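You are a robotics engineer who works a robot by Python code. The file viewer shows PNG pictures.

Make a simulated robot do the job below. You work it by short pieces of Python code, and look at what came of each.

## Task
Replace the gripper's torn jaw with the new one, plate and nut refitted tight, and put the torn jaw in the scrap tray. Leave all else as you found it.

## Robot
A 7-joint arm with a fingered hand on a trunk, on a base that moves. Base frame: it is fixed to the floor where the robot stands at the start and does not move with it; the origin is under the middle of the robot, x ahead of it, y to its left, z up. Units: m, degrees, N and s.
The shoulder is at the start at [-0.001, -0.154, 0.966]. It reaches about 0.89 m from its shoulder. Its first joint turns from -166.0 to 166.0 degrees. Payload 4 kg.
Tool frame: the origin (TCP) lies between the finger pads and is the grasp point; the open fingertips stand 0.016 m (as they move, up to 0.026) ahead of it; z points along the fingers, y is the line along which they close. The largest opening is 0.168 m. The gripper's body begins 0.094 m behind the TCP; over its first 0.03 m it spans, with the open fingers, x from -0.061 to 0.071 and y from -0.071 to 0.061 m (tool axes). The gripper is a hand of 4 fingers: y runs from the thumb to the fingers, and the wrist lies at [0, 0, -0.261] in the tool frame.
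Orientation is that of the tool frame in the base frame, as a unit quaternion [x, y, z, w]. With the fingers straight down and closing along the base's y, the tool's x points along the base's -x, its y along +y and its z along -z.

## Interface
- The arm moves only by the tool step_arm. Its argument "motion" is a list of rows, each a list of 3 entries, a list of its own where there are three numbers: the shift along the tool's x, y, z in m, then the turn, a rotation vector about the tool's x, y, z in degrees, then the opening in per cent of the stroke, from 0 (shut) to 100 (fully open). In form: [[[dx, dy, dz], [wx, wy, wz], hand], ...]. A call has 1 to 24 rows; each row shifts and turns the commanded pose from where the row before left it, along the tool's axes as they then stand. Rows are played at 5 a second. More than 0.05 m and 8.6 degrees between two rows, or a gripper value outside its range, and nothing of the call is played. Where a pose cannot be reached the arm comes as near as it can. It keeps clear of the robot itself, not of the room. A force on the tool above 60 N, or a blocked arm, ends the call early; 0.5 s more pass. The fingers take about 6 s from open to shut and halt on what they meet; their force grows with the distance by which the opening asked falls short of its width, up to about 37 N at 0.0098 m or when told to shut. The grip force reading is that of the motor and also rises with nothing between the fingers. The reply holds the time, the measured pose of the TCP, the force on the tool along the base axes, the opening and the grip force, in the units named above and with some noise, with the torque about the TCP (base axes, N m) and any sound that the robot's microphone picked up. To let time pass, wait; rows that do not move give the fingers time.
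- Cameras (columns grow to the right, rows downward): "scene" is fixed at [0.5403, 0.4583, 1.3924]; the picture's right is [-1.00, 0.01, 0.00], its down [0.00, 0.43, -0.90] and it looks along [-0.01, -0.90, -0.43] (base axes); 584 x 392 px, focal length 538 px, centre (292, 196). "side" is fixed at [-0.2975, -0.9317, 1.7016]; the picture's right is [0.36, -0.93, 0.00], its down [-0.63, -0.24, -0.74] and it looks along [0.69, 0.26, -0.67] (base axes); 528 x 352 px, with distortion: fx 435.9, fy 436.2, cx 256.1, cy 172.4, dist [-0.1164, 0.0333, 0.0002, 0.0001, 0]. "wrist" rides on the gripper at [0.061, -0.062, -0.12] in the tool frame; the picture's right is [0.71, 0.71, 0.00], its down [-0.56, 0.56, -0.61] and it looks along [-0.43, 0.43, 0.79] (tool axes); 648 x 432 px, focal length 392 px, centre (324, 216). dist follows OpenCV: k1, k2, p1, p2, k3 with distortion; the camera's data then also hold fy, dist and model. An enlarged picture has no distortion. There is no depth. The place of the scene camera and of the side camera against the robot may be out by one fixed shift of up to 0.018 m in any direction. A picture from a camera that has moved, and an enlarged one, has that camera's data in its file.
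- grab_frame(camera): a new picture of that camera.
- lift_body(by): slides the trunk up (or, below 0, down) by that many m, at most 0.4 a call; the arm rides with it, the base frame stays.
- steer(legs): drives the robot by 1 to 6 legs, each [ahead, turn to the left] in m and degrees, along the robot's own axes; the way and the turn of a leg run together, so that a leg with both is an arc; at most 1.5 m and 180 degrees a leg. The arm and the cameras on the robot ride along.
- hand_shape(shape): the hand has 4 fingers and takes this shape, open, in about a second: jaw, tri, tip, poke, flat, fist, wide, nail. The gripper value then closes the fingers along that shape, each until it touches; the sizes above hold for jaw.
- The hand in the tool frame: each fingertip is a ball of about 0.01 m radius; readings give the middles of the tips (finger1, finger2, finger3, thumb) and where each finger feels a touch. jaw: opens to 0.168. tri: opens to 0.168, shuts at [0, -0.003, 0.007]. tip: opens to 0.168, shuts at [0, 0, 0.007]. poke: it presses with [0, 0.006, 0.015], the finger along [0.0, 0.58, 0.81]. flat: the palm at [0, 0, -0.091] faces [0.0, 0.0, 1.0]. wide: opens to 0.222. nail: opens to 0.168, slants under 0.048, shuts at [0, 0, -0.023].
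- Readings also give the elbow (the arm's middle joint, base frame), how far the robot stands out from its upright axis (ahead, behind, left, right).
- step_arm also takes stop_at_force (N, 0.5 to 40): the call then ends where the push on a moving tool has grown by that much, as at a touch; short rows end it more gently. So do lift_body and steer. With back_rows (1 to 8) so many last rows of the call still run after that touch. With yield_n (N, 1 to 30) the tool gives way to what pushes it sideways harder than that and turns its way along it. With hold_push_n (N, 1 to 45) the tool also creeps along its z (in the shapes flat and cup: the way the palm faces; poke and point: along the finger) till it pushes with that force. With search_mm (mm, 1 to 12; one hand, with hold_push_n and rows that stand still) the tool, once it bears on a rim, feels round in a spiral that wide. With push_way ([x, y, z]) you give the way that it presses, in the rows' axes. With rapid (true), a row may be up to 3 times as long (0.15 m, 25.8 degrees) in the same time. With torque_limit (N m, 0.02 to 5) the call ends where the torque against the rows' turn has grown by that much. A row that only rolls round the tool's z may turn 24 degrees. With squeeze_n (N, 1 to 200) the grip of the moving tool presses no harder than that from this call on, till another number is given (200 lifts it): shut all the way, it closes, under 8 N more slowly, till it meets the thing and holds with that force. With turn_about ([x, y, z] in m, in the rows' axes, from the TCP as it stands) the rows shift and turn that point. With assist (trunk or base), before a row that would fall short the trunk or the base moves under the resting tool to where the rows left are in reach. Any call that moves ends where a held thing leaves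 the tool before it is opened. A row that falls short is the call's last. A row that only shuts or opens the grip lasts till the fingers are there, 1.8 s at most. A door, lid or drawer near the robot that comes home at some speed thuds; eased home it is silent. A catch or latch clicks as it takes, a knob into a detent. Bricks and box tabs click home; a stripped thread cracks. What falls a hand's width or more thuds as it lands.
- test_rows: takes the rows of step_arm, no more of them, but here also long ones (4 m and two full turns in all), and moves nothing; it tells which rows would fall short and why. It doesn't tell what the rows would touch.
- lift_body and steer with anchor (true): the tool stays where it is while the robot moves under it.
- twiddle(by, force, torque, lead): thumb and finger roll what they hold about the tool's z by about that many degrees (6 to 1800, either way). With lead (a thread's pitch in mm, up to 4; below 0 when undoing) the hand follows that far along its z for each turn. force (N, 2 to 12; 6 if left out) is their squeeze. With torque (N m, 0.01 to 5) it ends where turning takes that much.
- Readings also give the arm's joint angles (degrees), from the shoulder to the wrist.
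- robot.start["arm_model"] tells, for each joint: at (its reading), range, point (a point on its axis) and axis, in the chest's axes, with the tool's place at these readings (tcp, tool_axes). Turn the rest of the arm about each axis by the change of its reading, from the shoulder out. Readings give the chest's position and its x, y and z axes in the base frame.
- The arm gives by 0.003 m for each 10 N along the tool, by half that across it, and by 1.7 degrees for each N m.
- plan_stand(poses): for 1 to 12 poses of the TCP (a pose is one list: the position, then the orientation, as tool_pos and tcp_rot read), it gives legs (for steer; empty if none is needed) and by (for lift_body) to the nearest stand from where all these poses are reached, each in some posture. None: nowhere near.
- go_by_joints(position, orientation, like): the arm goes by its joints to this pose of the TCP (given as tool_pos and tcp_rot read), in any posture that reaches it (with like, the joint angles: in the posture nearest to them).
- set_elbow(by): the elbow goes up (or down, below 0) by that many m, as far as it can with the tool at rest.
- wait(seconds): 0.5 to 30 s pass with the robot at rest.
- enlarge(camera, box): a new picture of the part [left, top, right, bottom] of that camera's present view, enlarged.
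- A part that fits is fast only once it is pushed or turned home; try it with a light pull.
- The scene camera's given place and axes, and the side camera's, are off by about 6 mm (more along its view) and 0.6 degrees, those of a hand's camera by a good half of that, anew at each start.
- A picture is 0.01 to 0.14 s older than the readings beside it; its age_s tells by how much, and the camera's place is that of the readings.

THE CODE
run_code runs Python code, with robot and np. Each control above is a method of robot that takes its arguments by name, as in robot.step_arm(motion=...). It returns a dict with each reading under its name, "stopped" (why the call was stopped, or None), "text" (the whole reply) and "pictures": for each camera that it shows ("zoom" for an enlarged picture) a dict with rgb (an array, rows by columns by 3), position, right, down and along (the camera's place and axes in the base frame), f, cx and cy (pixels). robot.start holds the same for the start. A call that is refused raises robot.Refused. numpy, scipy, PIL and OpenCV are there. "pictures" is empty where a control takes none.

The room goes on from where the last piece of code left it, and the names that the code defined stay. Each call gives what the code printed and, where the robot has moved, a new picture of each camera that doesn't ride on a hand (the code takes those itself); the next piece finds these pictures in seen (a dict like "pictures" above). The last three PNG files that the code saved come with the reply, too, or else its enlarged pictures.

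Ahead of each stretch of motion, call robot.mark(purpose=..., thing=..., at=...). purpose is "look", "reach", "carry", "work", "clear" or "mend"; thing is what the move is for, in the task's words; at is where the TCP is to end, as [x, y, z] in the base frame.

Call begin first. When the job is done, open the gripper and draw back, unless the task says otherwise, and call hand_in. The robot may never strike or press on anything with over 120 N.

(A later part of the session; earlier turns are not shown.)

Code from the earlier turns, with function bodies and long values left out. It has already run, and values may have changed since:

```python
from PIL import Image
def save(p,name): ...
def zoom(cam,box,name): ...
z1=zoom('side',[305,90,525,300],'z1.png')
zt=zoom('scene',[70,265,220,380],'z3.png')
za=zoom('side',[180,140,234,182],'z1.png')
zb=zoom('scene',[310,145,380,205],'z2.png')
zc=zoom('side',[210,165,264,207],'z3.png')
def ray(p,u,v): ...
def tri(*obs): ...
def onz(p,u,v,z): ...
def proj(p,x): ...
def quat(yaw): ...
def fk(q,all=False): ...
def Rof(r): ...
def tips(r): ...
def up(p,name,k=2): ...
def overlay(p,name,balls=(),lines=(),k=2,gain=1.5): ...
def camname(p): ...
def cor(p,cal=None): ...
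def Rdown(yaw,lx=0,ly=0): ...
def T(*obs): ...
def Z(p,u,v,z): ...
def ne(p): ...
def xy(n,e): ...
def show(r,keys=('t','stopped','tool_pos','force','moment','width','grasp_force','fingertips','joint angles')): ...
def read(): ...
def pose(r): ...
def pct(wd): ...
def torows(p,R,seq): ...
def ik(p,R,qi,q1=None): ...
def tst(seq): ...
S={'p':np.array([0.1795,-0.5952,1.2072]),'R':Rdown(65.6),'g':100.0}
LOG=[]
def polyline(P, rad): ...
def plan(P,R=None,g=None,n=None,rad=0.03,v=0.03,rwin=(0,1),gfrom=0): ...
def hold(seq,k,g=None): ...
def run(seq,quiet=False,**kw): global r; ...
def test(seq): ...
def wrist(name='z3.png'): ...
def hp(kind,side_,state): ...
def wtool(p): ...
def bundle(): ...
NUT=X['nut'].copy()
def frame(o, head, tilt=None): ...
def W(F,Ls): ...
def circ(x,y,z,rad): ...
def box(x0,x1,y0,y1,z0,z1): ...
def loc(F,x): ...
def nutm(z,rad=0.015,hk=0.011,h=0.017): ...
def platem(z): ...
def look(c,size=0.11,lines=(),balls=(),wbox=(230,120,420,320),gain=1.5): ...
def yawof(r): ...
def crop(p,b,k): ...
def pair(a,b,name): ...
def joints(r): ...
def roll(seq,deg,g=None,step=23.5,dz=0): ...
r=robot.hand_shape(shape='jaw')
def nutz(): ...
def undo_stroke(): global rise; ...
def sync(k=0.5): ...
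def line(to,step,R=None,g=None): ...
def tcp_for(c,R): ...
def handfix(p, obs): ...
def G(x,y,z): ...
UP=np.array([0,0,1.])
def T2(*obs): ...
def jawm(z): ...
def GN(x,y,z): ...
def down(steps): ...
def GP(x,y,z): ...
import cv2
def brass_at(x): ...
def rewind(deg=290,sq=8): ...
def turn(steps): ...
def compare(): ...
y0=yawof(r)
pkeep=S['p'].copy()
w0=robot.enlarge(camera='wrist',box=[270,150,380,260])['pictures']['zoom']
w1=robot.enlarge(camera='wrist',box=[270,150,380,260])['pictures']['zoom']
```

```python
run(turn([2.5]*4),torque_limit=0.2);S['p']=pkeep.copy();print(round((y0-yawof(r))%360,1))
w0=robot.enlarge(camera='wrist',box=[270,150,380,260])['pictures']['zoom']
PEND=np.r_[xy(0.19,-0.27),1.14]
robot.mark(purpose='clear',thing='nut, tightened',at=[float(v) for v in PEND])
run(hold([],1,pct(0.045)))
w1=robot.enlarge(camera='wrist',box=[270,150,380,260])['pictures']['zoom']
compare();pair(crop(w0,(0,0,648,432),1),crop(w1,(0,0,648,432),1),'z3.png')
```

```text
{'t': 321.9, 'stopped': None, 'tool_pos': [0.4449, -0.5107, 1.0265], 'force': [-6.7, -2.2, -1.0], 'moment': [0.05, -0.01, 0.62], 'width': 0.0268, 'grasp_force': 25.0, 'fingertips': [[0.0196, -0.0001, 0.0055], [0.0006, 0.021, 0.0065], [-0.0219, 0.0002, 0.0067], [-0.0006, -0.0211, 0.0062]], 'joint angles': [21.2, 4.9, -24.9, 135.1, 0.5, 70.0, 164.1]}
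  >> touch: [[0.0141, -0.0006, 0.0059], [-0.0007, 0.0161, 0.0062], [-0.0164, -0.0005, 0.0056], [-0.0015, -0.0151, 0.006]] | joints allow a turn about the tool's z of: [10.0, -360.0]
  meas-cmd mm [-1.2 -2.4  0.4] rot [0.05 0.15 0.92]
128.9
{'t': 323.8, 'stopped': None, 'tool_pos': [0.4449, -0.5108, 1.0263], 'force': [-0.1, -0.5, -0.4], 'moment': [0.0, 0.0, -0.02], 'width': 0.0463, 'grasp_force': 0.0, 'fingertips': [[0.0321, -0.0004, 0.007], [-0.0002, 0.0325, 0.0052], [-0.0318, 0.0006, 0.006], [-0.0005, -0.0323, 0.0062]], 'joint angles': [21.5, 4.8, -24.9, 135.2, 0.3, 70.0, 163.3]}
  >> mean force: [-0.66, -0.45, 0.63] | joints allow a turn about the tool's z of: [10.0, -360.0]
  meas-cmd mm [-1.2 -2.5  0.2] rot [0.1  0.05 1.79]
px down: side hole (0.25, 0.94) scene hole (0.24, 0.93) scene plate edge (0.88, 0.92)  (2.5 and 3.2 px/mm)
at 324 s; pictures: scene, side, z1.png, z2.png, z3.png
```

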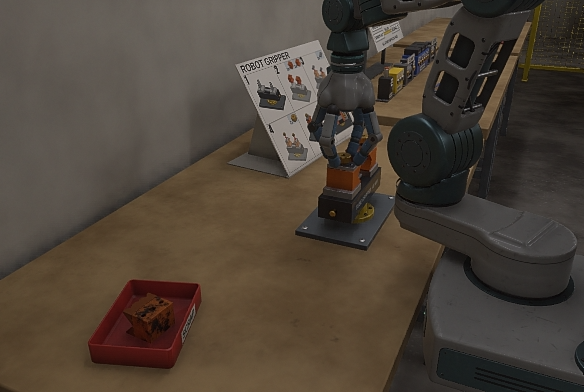

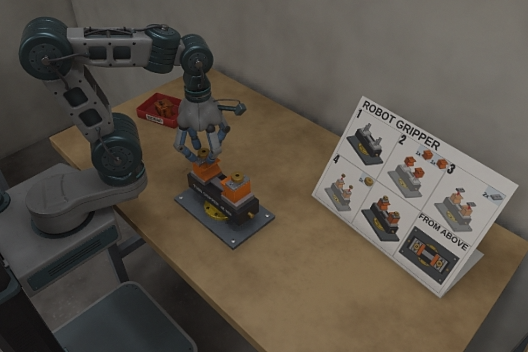

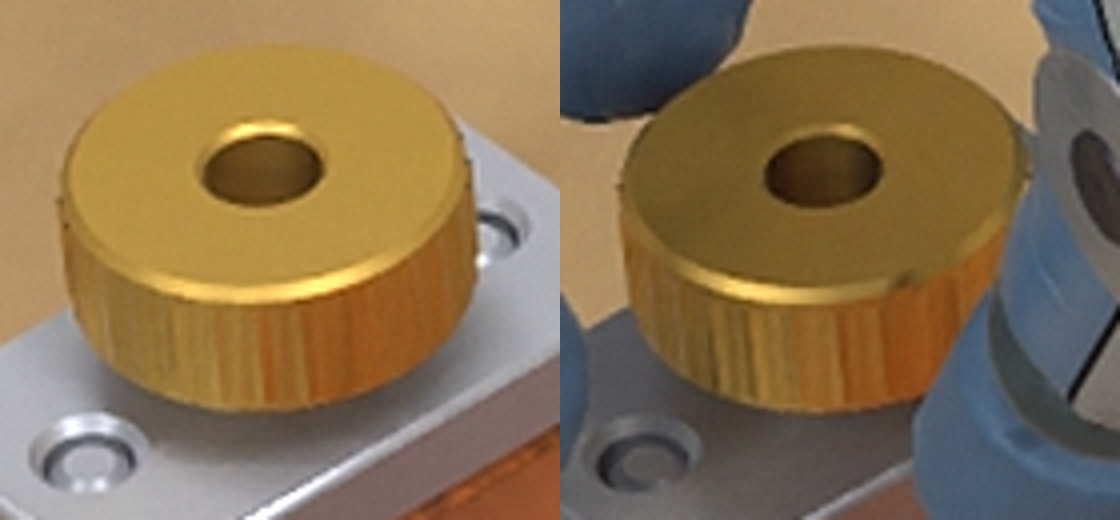

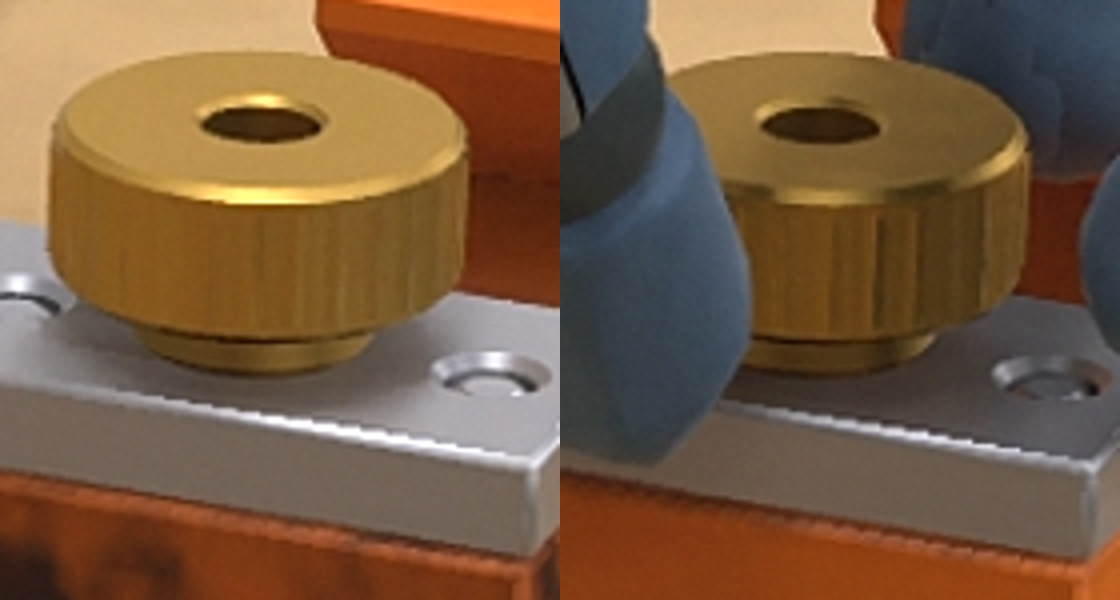

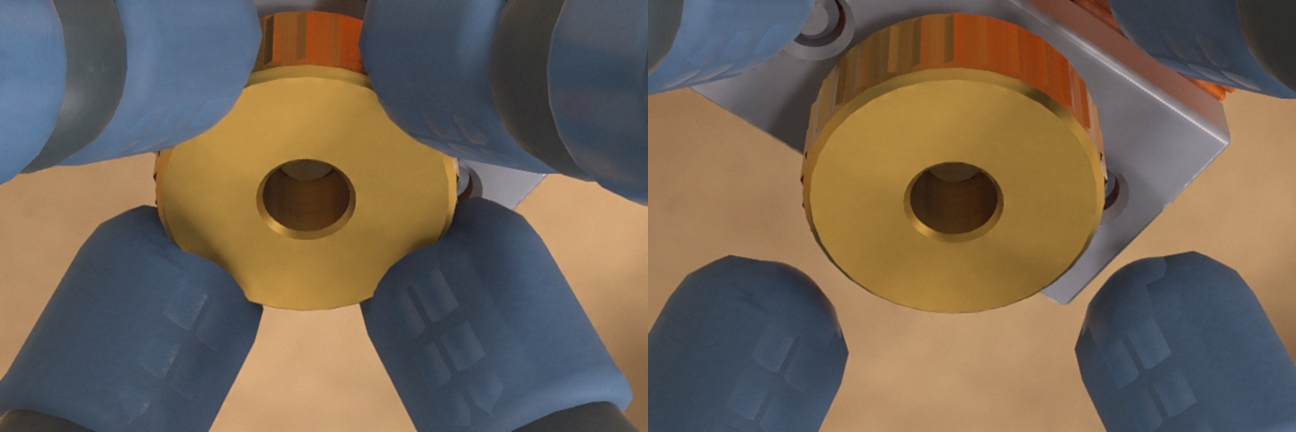

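```python
print(set(k for x in LOG for k in x.keys()))
def polar(p,u,v):
    c=Z(p,u,v,NUT[2]);cc=cor(p);g=np.log(p['rgb'][...,:2].astype('float32').mean(2)+2)
    g=cv2.GaussianBlur(g,(0,0),2.5)-cv2.GaussianBlur(g,(0,0),8)
    A=np.radians(np.arange(360));out=[]
    for rad in np.linspace(0.0072,0.0108,8):
        uv=np.array([proj(cc,c+rad*np.array([np.cos(a),np.sin(a),0])) for a in A]).astype('float32')
        o=cv2.remap(g,uv[None,:,0],uv[None,:,1],cv2.INTER_LINEAR)[0];out.append(np.clip(o-np.median(o),-0.01,0.01))
    return np.array(out),g
a,ga=polar(w0,306,199);b,gb=polar(w1,306,202)
cc_=[np.corrcoef(np.roll(a,k,1).ravel(),b.ravel())[0,1] for k in range(360)];print(np.argsort(cc_)[::-1][:10],np.max(cc_),cc_[0])
Image.fromarray(np.clip(np.c_[ga,gb]*5000+128,0,255).astype('uint8')).save('z3.png')
for i in range(3): compare()
```

```text
{'grasp_force', 'moment', 'mean force', 'stopped in row 7', 'chest axes', 'stopped in row 14', 'stopped', 'stopped in row 8', 'force', 'stopped in row 23', 'trunk travel left (down, up)', 'pictures', 'stands out', 'robot x, y, heading', 'elbow', 'width', 'tool_pos', 'touch', 'text', 'fingertips', 'joint angles', "joints allow a turn about the tool's z of", 't', 'chest position', 'stopped in row 11', 'shape', 'tcp_rot'}
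[291 292 290 293 289 294 295 288 296 287] 0.20356158160770318 0.12119218633530814
px down: side hole (0.26, 0.94) scene hole (0.23, 0.93) scene plate edge (0.88, 0.92)  (2.5 and 3.2 px/mm)
px down: side hole (0.26, 0.94) scene hole (0.24, 0.93) scene plate edge (0.88, 0.92)  (2.5 and 3.2 px/mm)
px down: side hole (0.25, 0.94) scene hole (0.23, 0.93) scene plate edge (0.88, 0.92)  (2.5 and 3.2 px/mm)
at 324 s; pictures: z3.png, z1.png, z2.png
```

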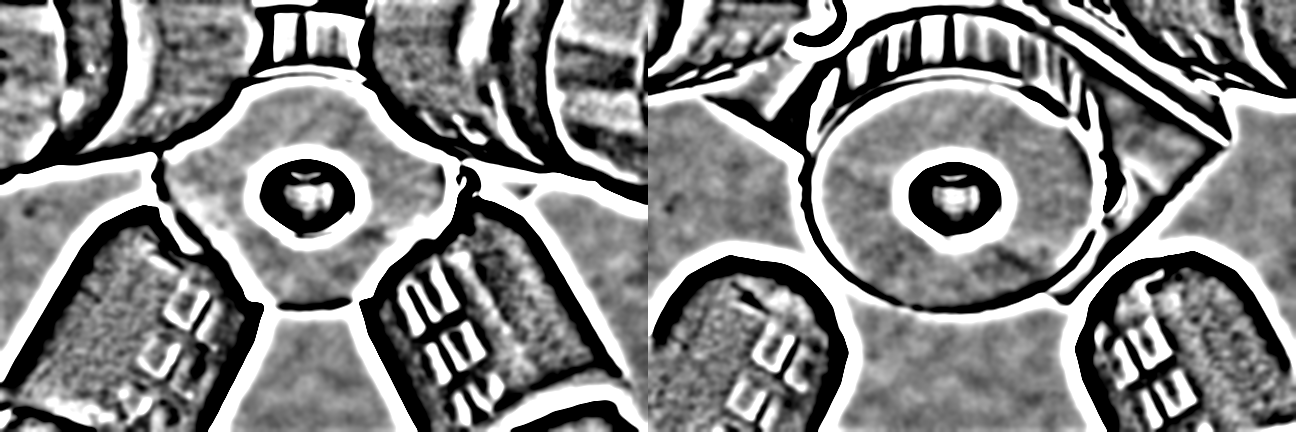

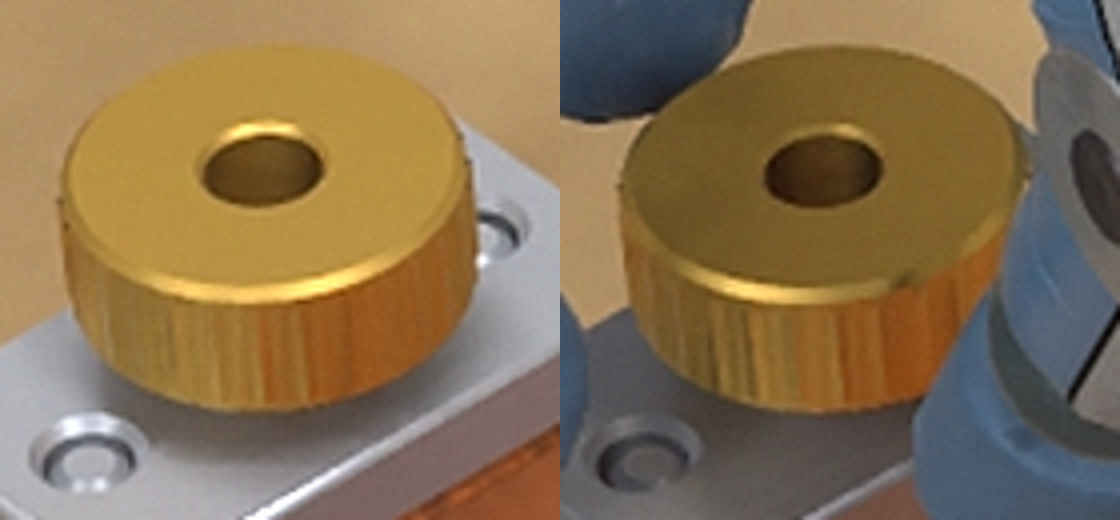

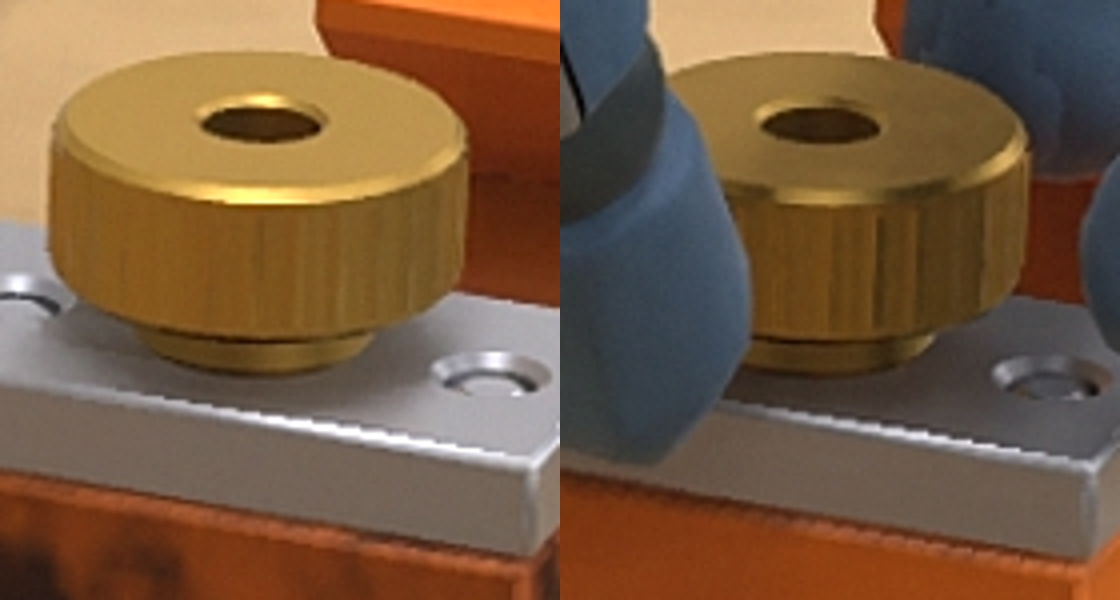

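```python
sync(1.0)
PEND=S['p']+0.14*UP
robot.mark(purpose='clear',thing='gripper, job done',at=[float(v) for v in PEND])
seq=plan([PEND],g=100,n=16,gfrom=0.05)
seq=[(p,R,pct(0.06) if g<100 else g) for p,R,g in seq]
print(test(seq));run(hold(seq,1))
compare()
f1=zoom('side',[165,135,285,225],'z1.png');overlay(f1,'z1.png')
f2=zoom('scene',[300,125,400,215],'z2.png');overlay(f2,'z2.png')
f3=zoom('scene',[70,265,220,380],'z3.png');pair(crop(zt,(0,0,584,392),1),crop(f3,(0,0,584,392),1),'z3.png')
```

```text
every row is in reach
{'t': 327.4, 'stopped': None, 'tool_pos': [0.4471, -0.5102, 1.167], 'force': [-0.4, -0.7, 0.4], 'moment': [0.0, -0.02, 0.0], 'width': 0.1673, 'grasp_force': 0.0, 'fingertips': [[0.0946, -0.0001, 0.006], [-0.0003, 0.0927, 0.0062], [-0.0928, 0.0003, 0.0066], [-0.0005, -0.0941, 0.006]], 'joint angles': [12.1, 21.3, -23.0, 105.4, -0.4, 97.7, 158.7]}
  >> joints allow a turn about the tool's z of: [20.0, -360.0]
  meas-cmd mm [2.2 0.6 0.7] rot [-0.    0.   -1.79]
px down: side hole (0.31, 0.96) scene hole (0.25, 0.97) scene plate edge (0.77, 0.96)  (2.5 and 3.2 px/mm)
at 327 s; pictures: scene, side, z1.png, z2.png, z3.png
```

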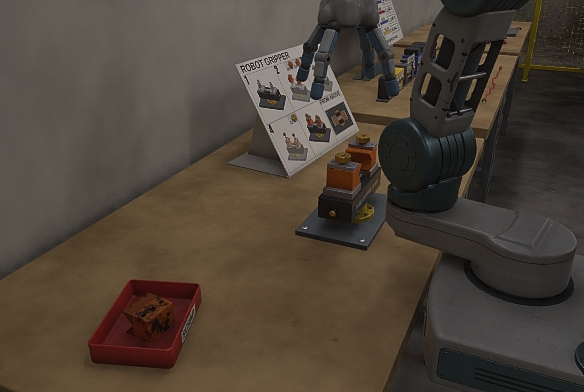

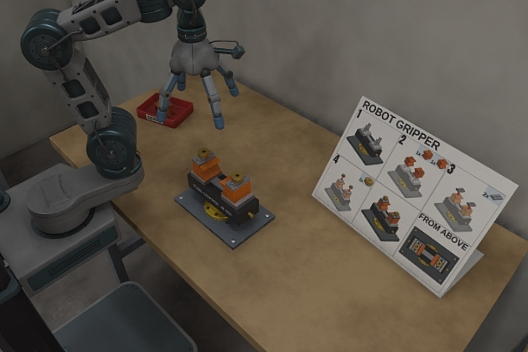

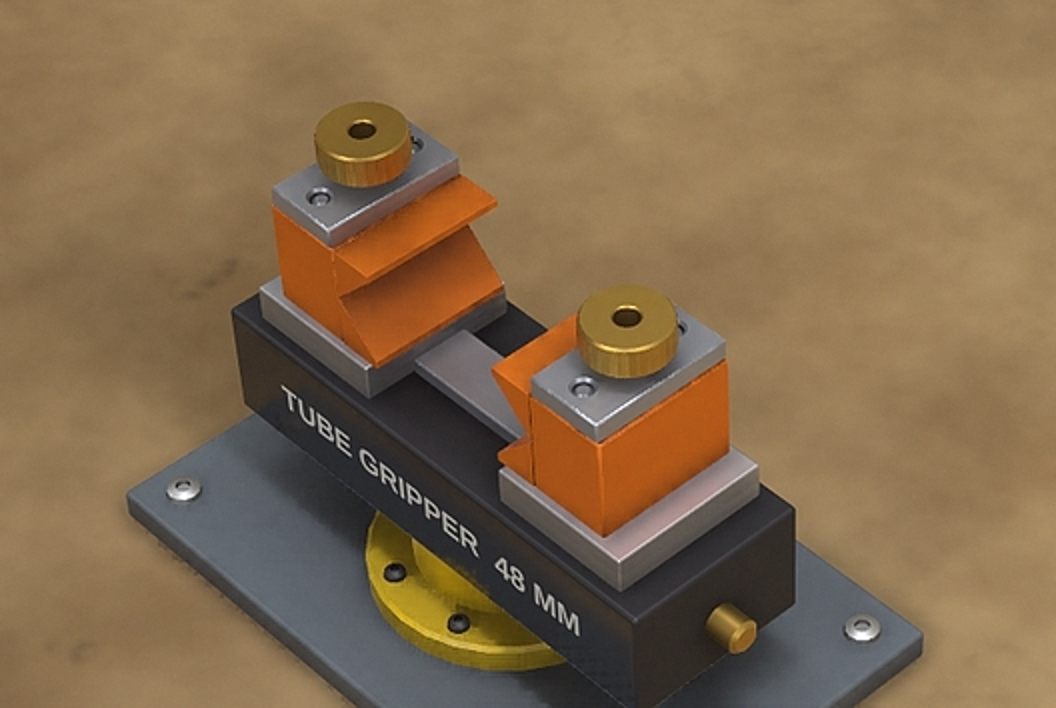

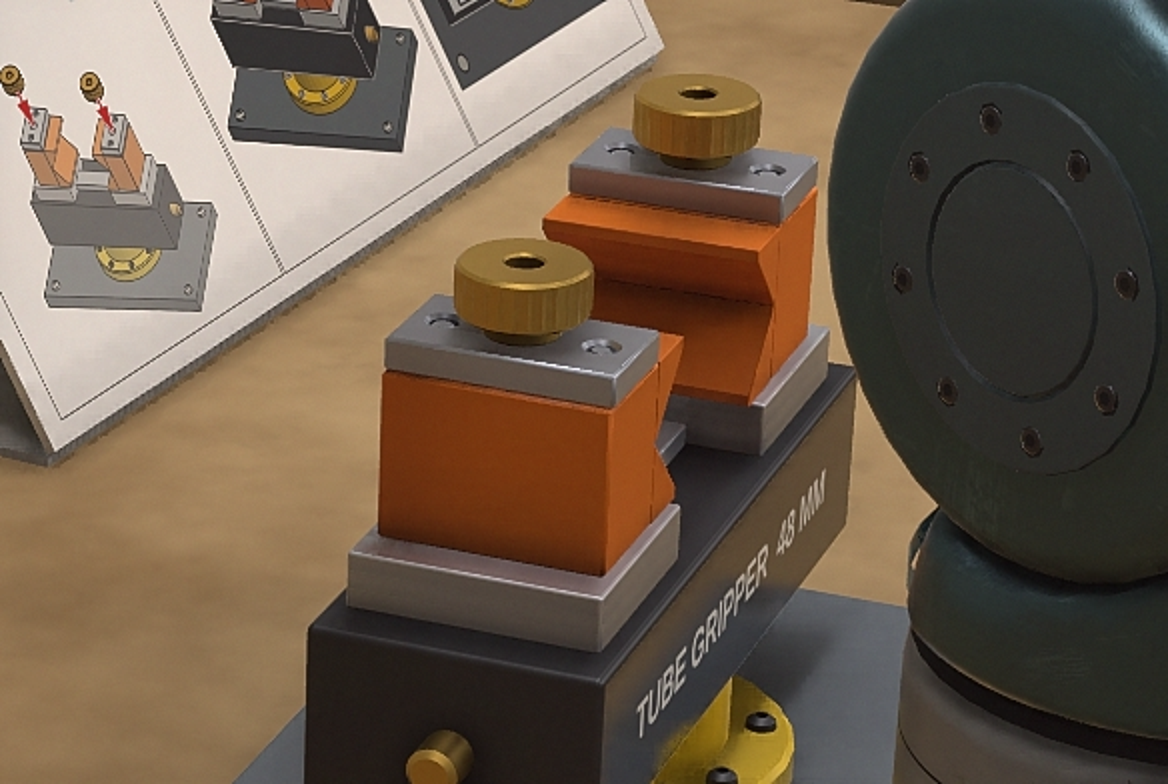

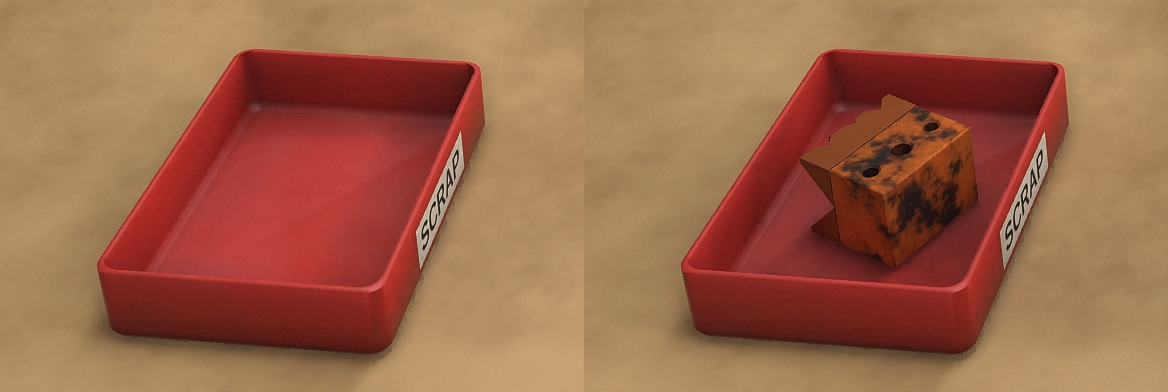

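```python
zc3=robot.enlarge(camera='side',box=[210,165,264,207])['pictures']['zoom']
cd=robot.enlarge(camera='side',box=[305,90,525,300])['pictures']['zoom']
def shift(p,q,b):
    g=lambda x:cv2.cvtColor(x['rgb'],cv2.COLOR_RGB2GRAY).astype('float32')[b[1]:b[3],b[0]:b[2]]
    A,B=g(p),g(q);return np.round(cv2.phaseCorrelate(A,B,cv2.createHanningWindow(A.shape[::-1],cv2.CV_32F))[0],2)
print('other nut px',shift(zc,zc3,(204,40,332,160)),'card px',shift(z1,cd,(160,20,480,340)))
pair(crop(zc,(150,40,390,240),2),crop(zc3,(150,40,390,240),2),'z1.png')
```

```text
other nut px [0.27 0.05] card px [-0.  0.]
at 327 s; pictures: z1.png
```

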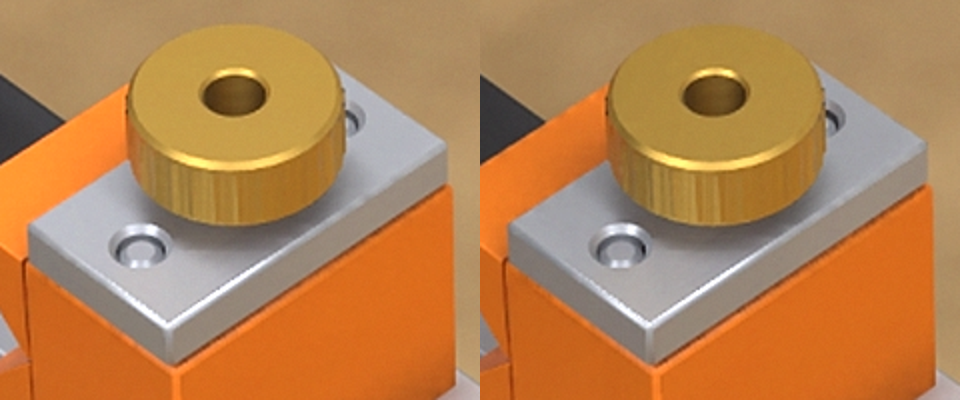

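Request:
hand_in()

```text
Handed in.
```

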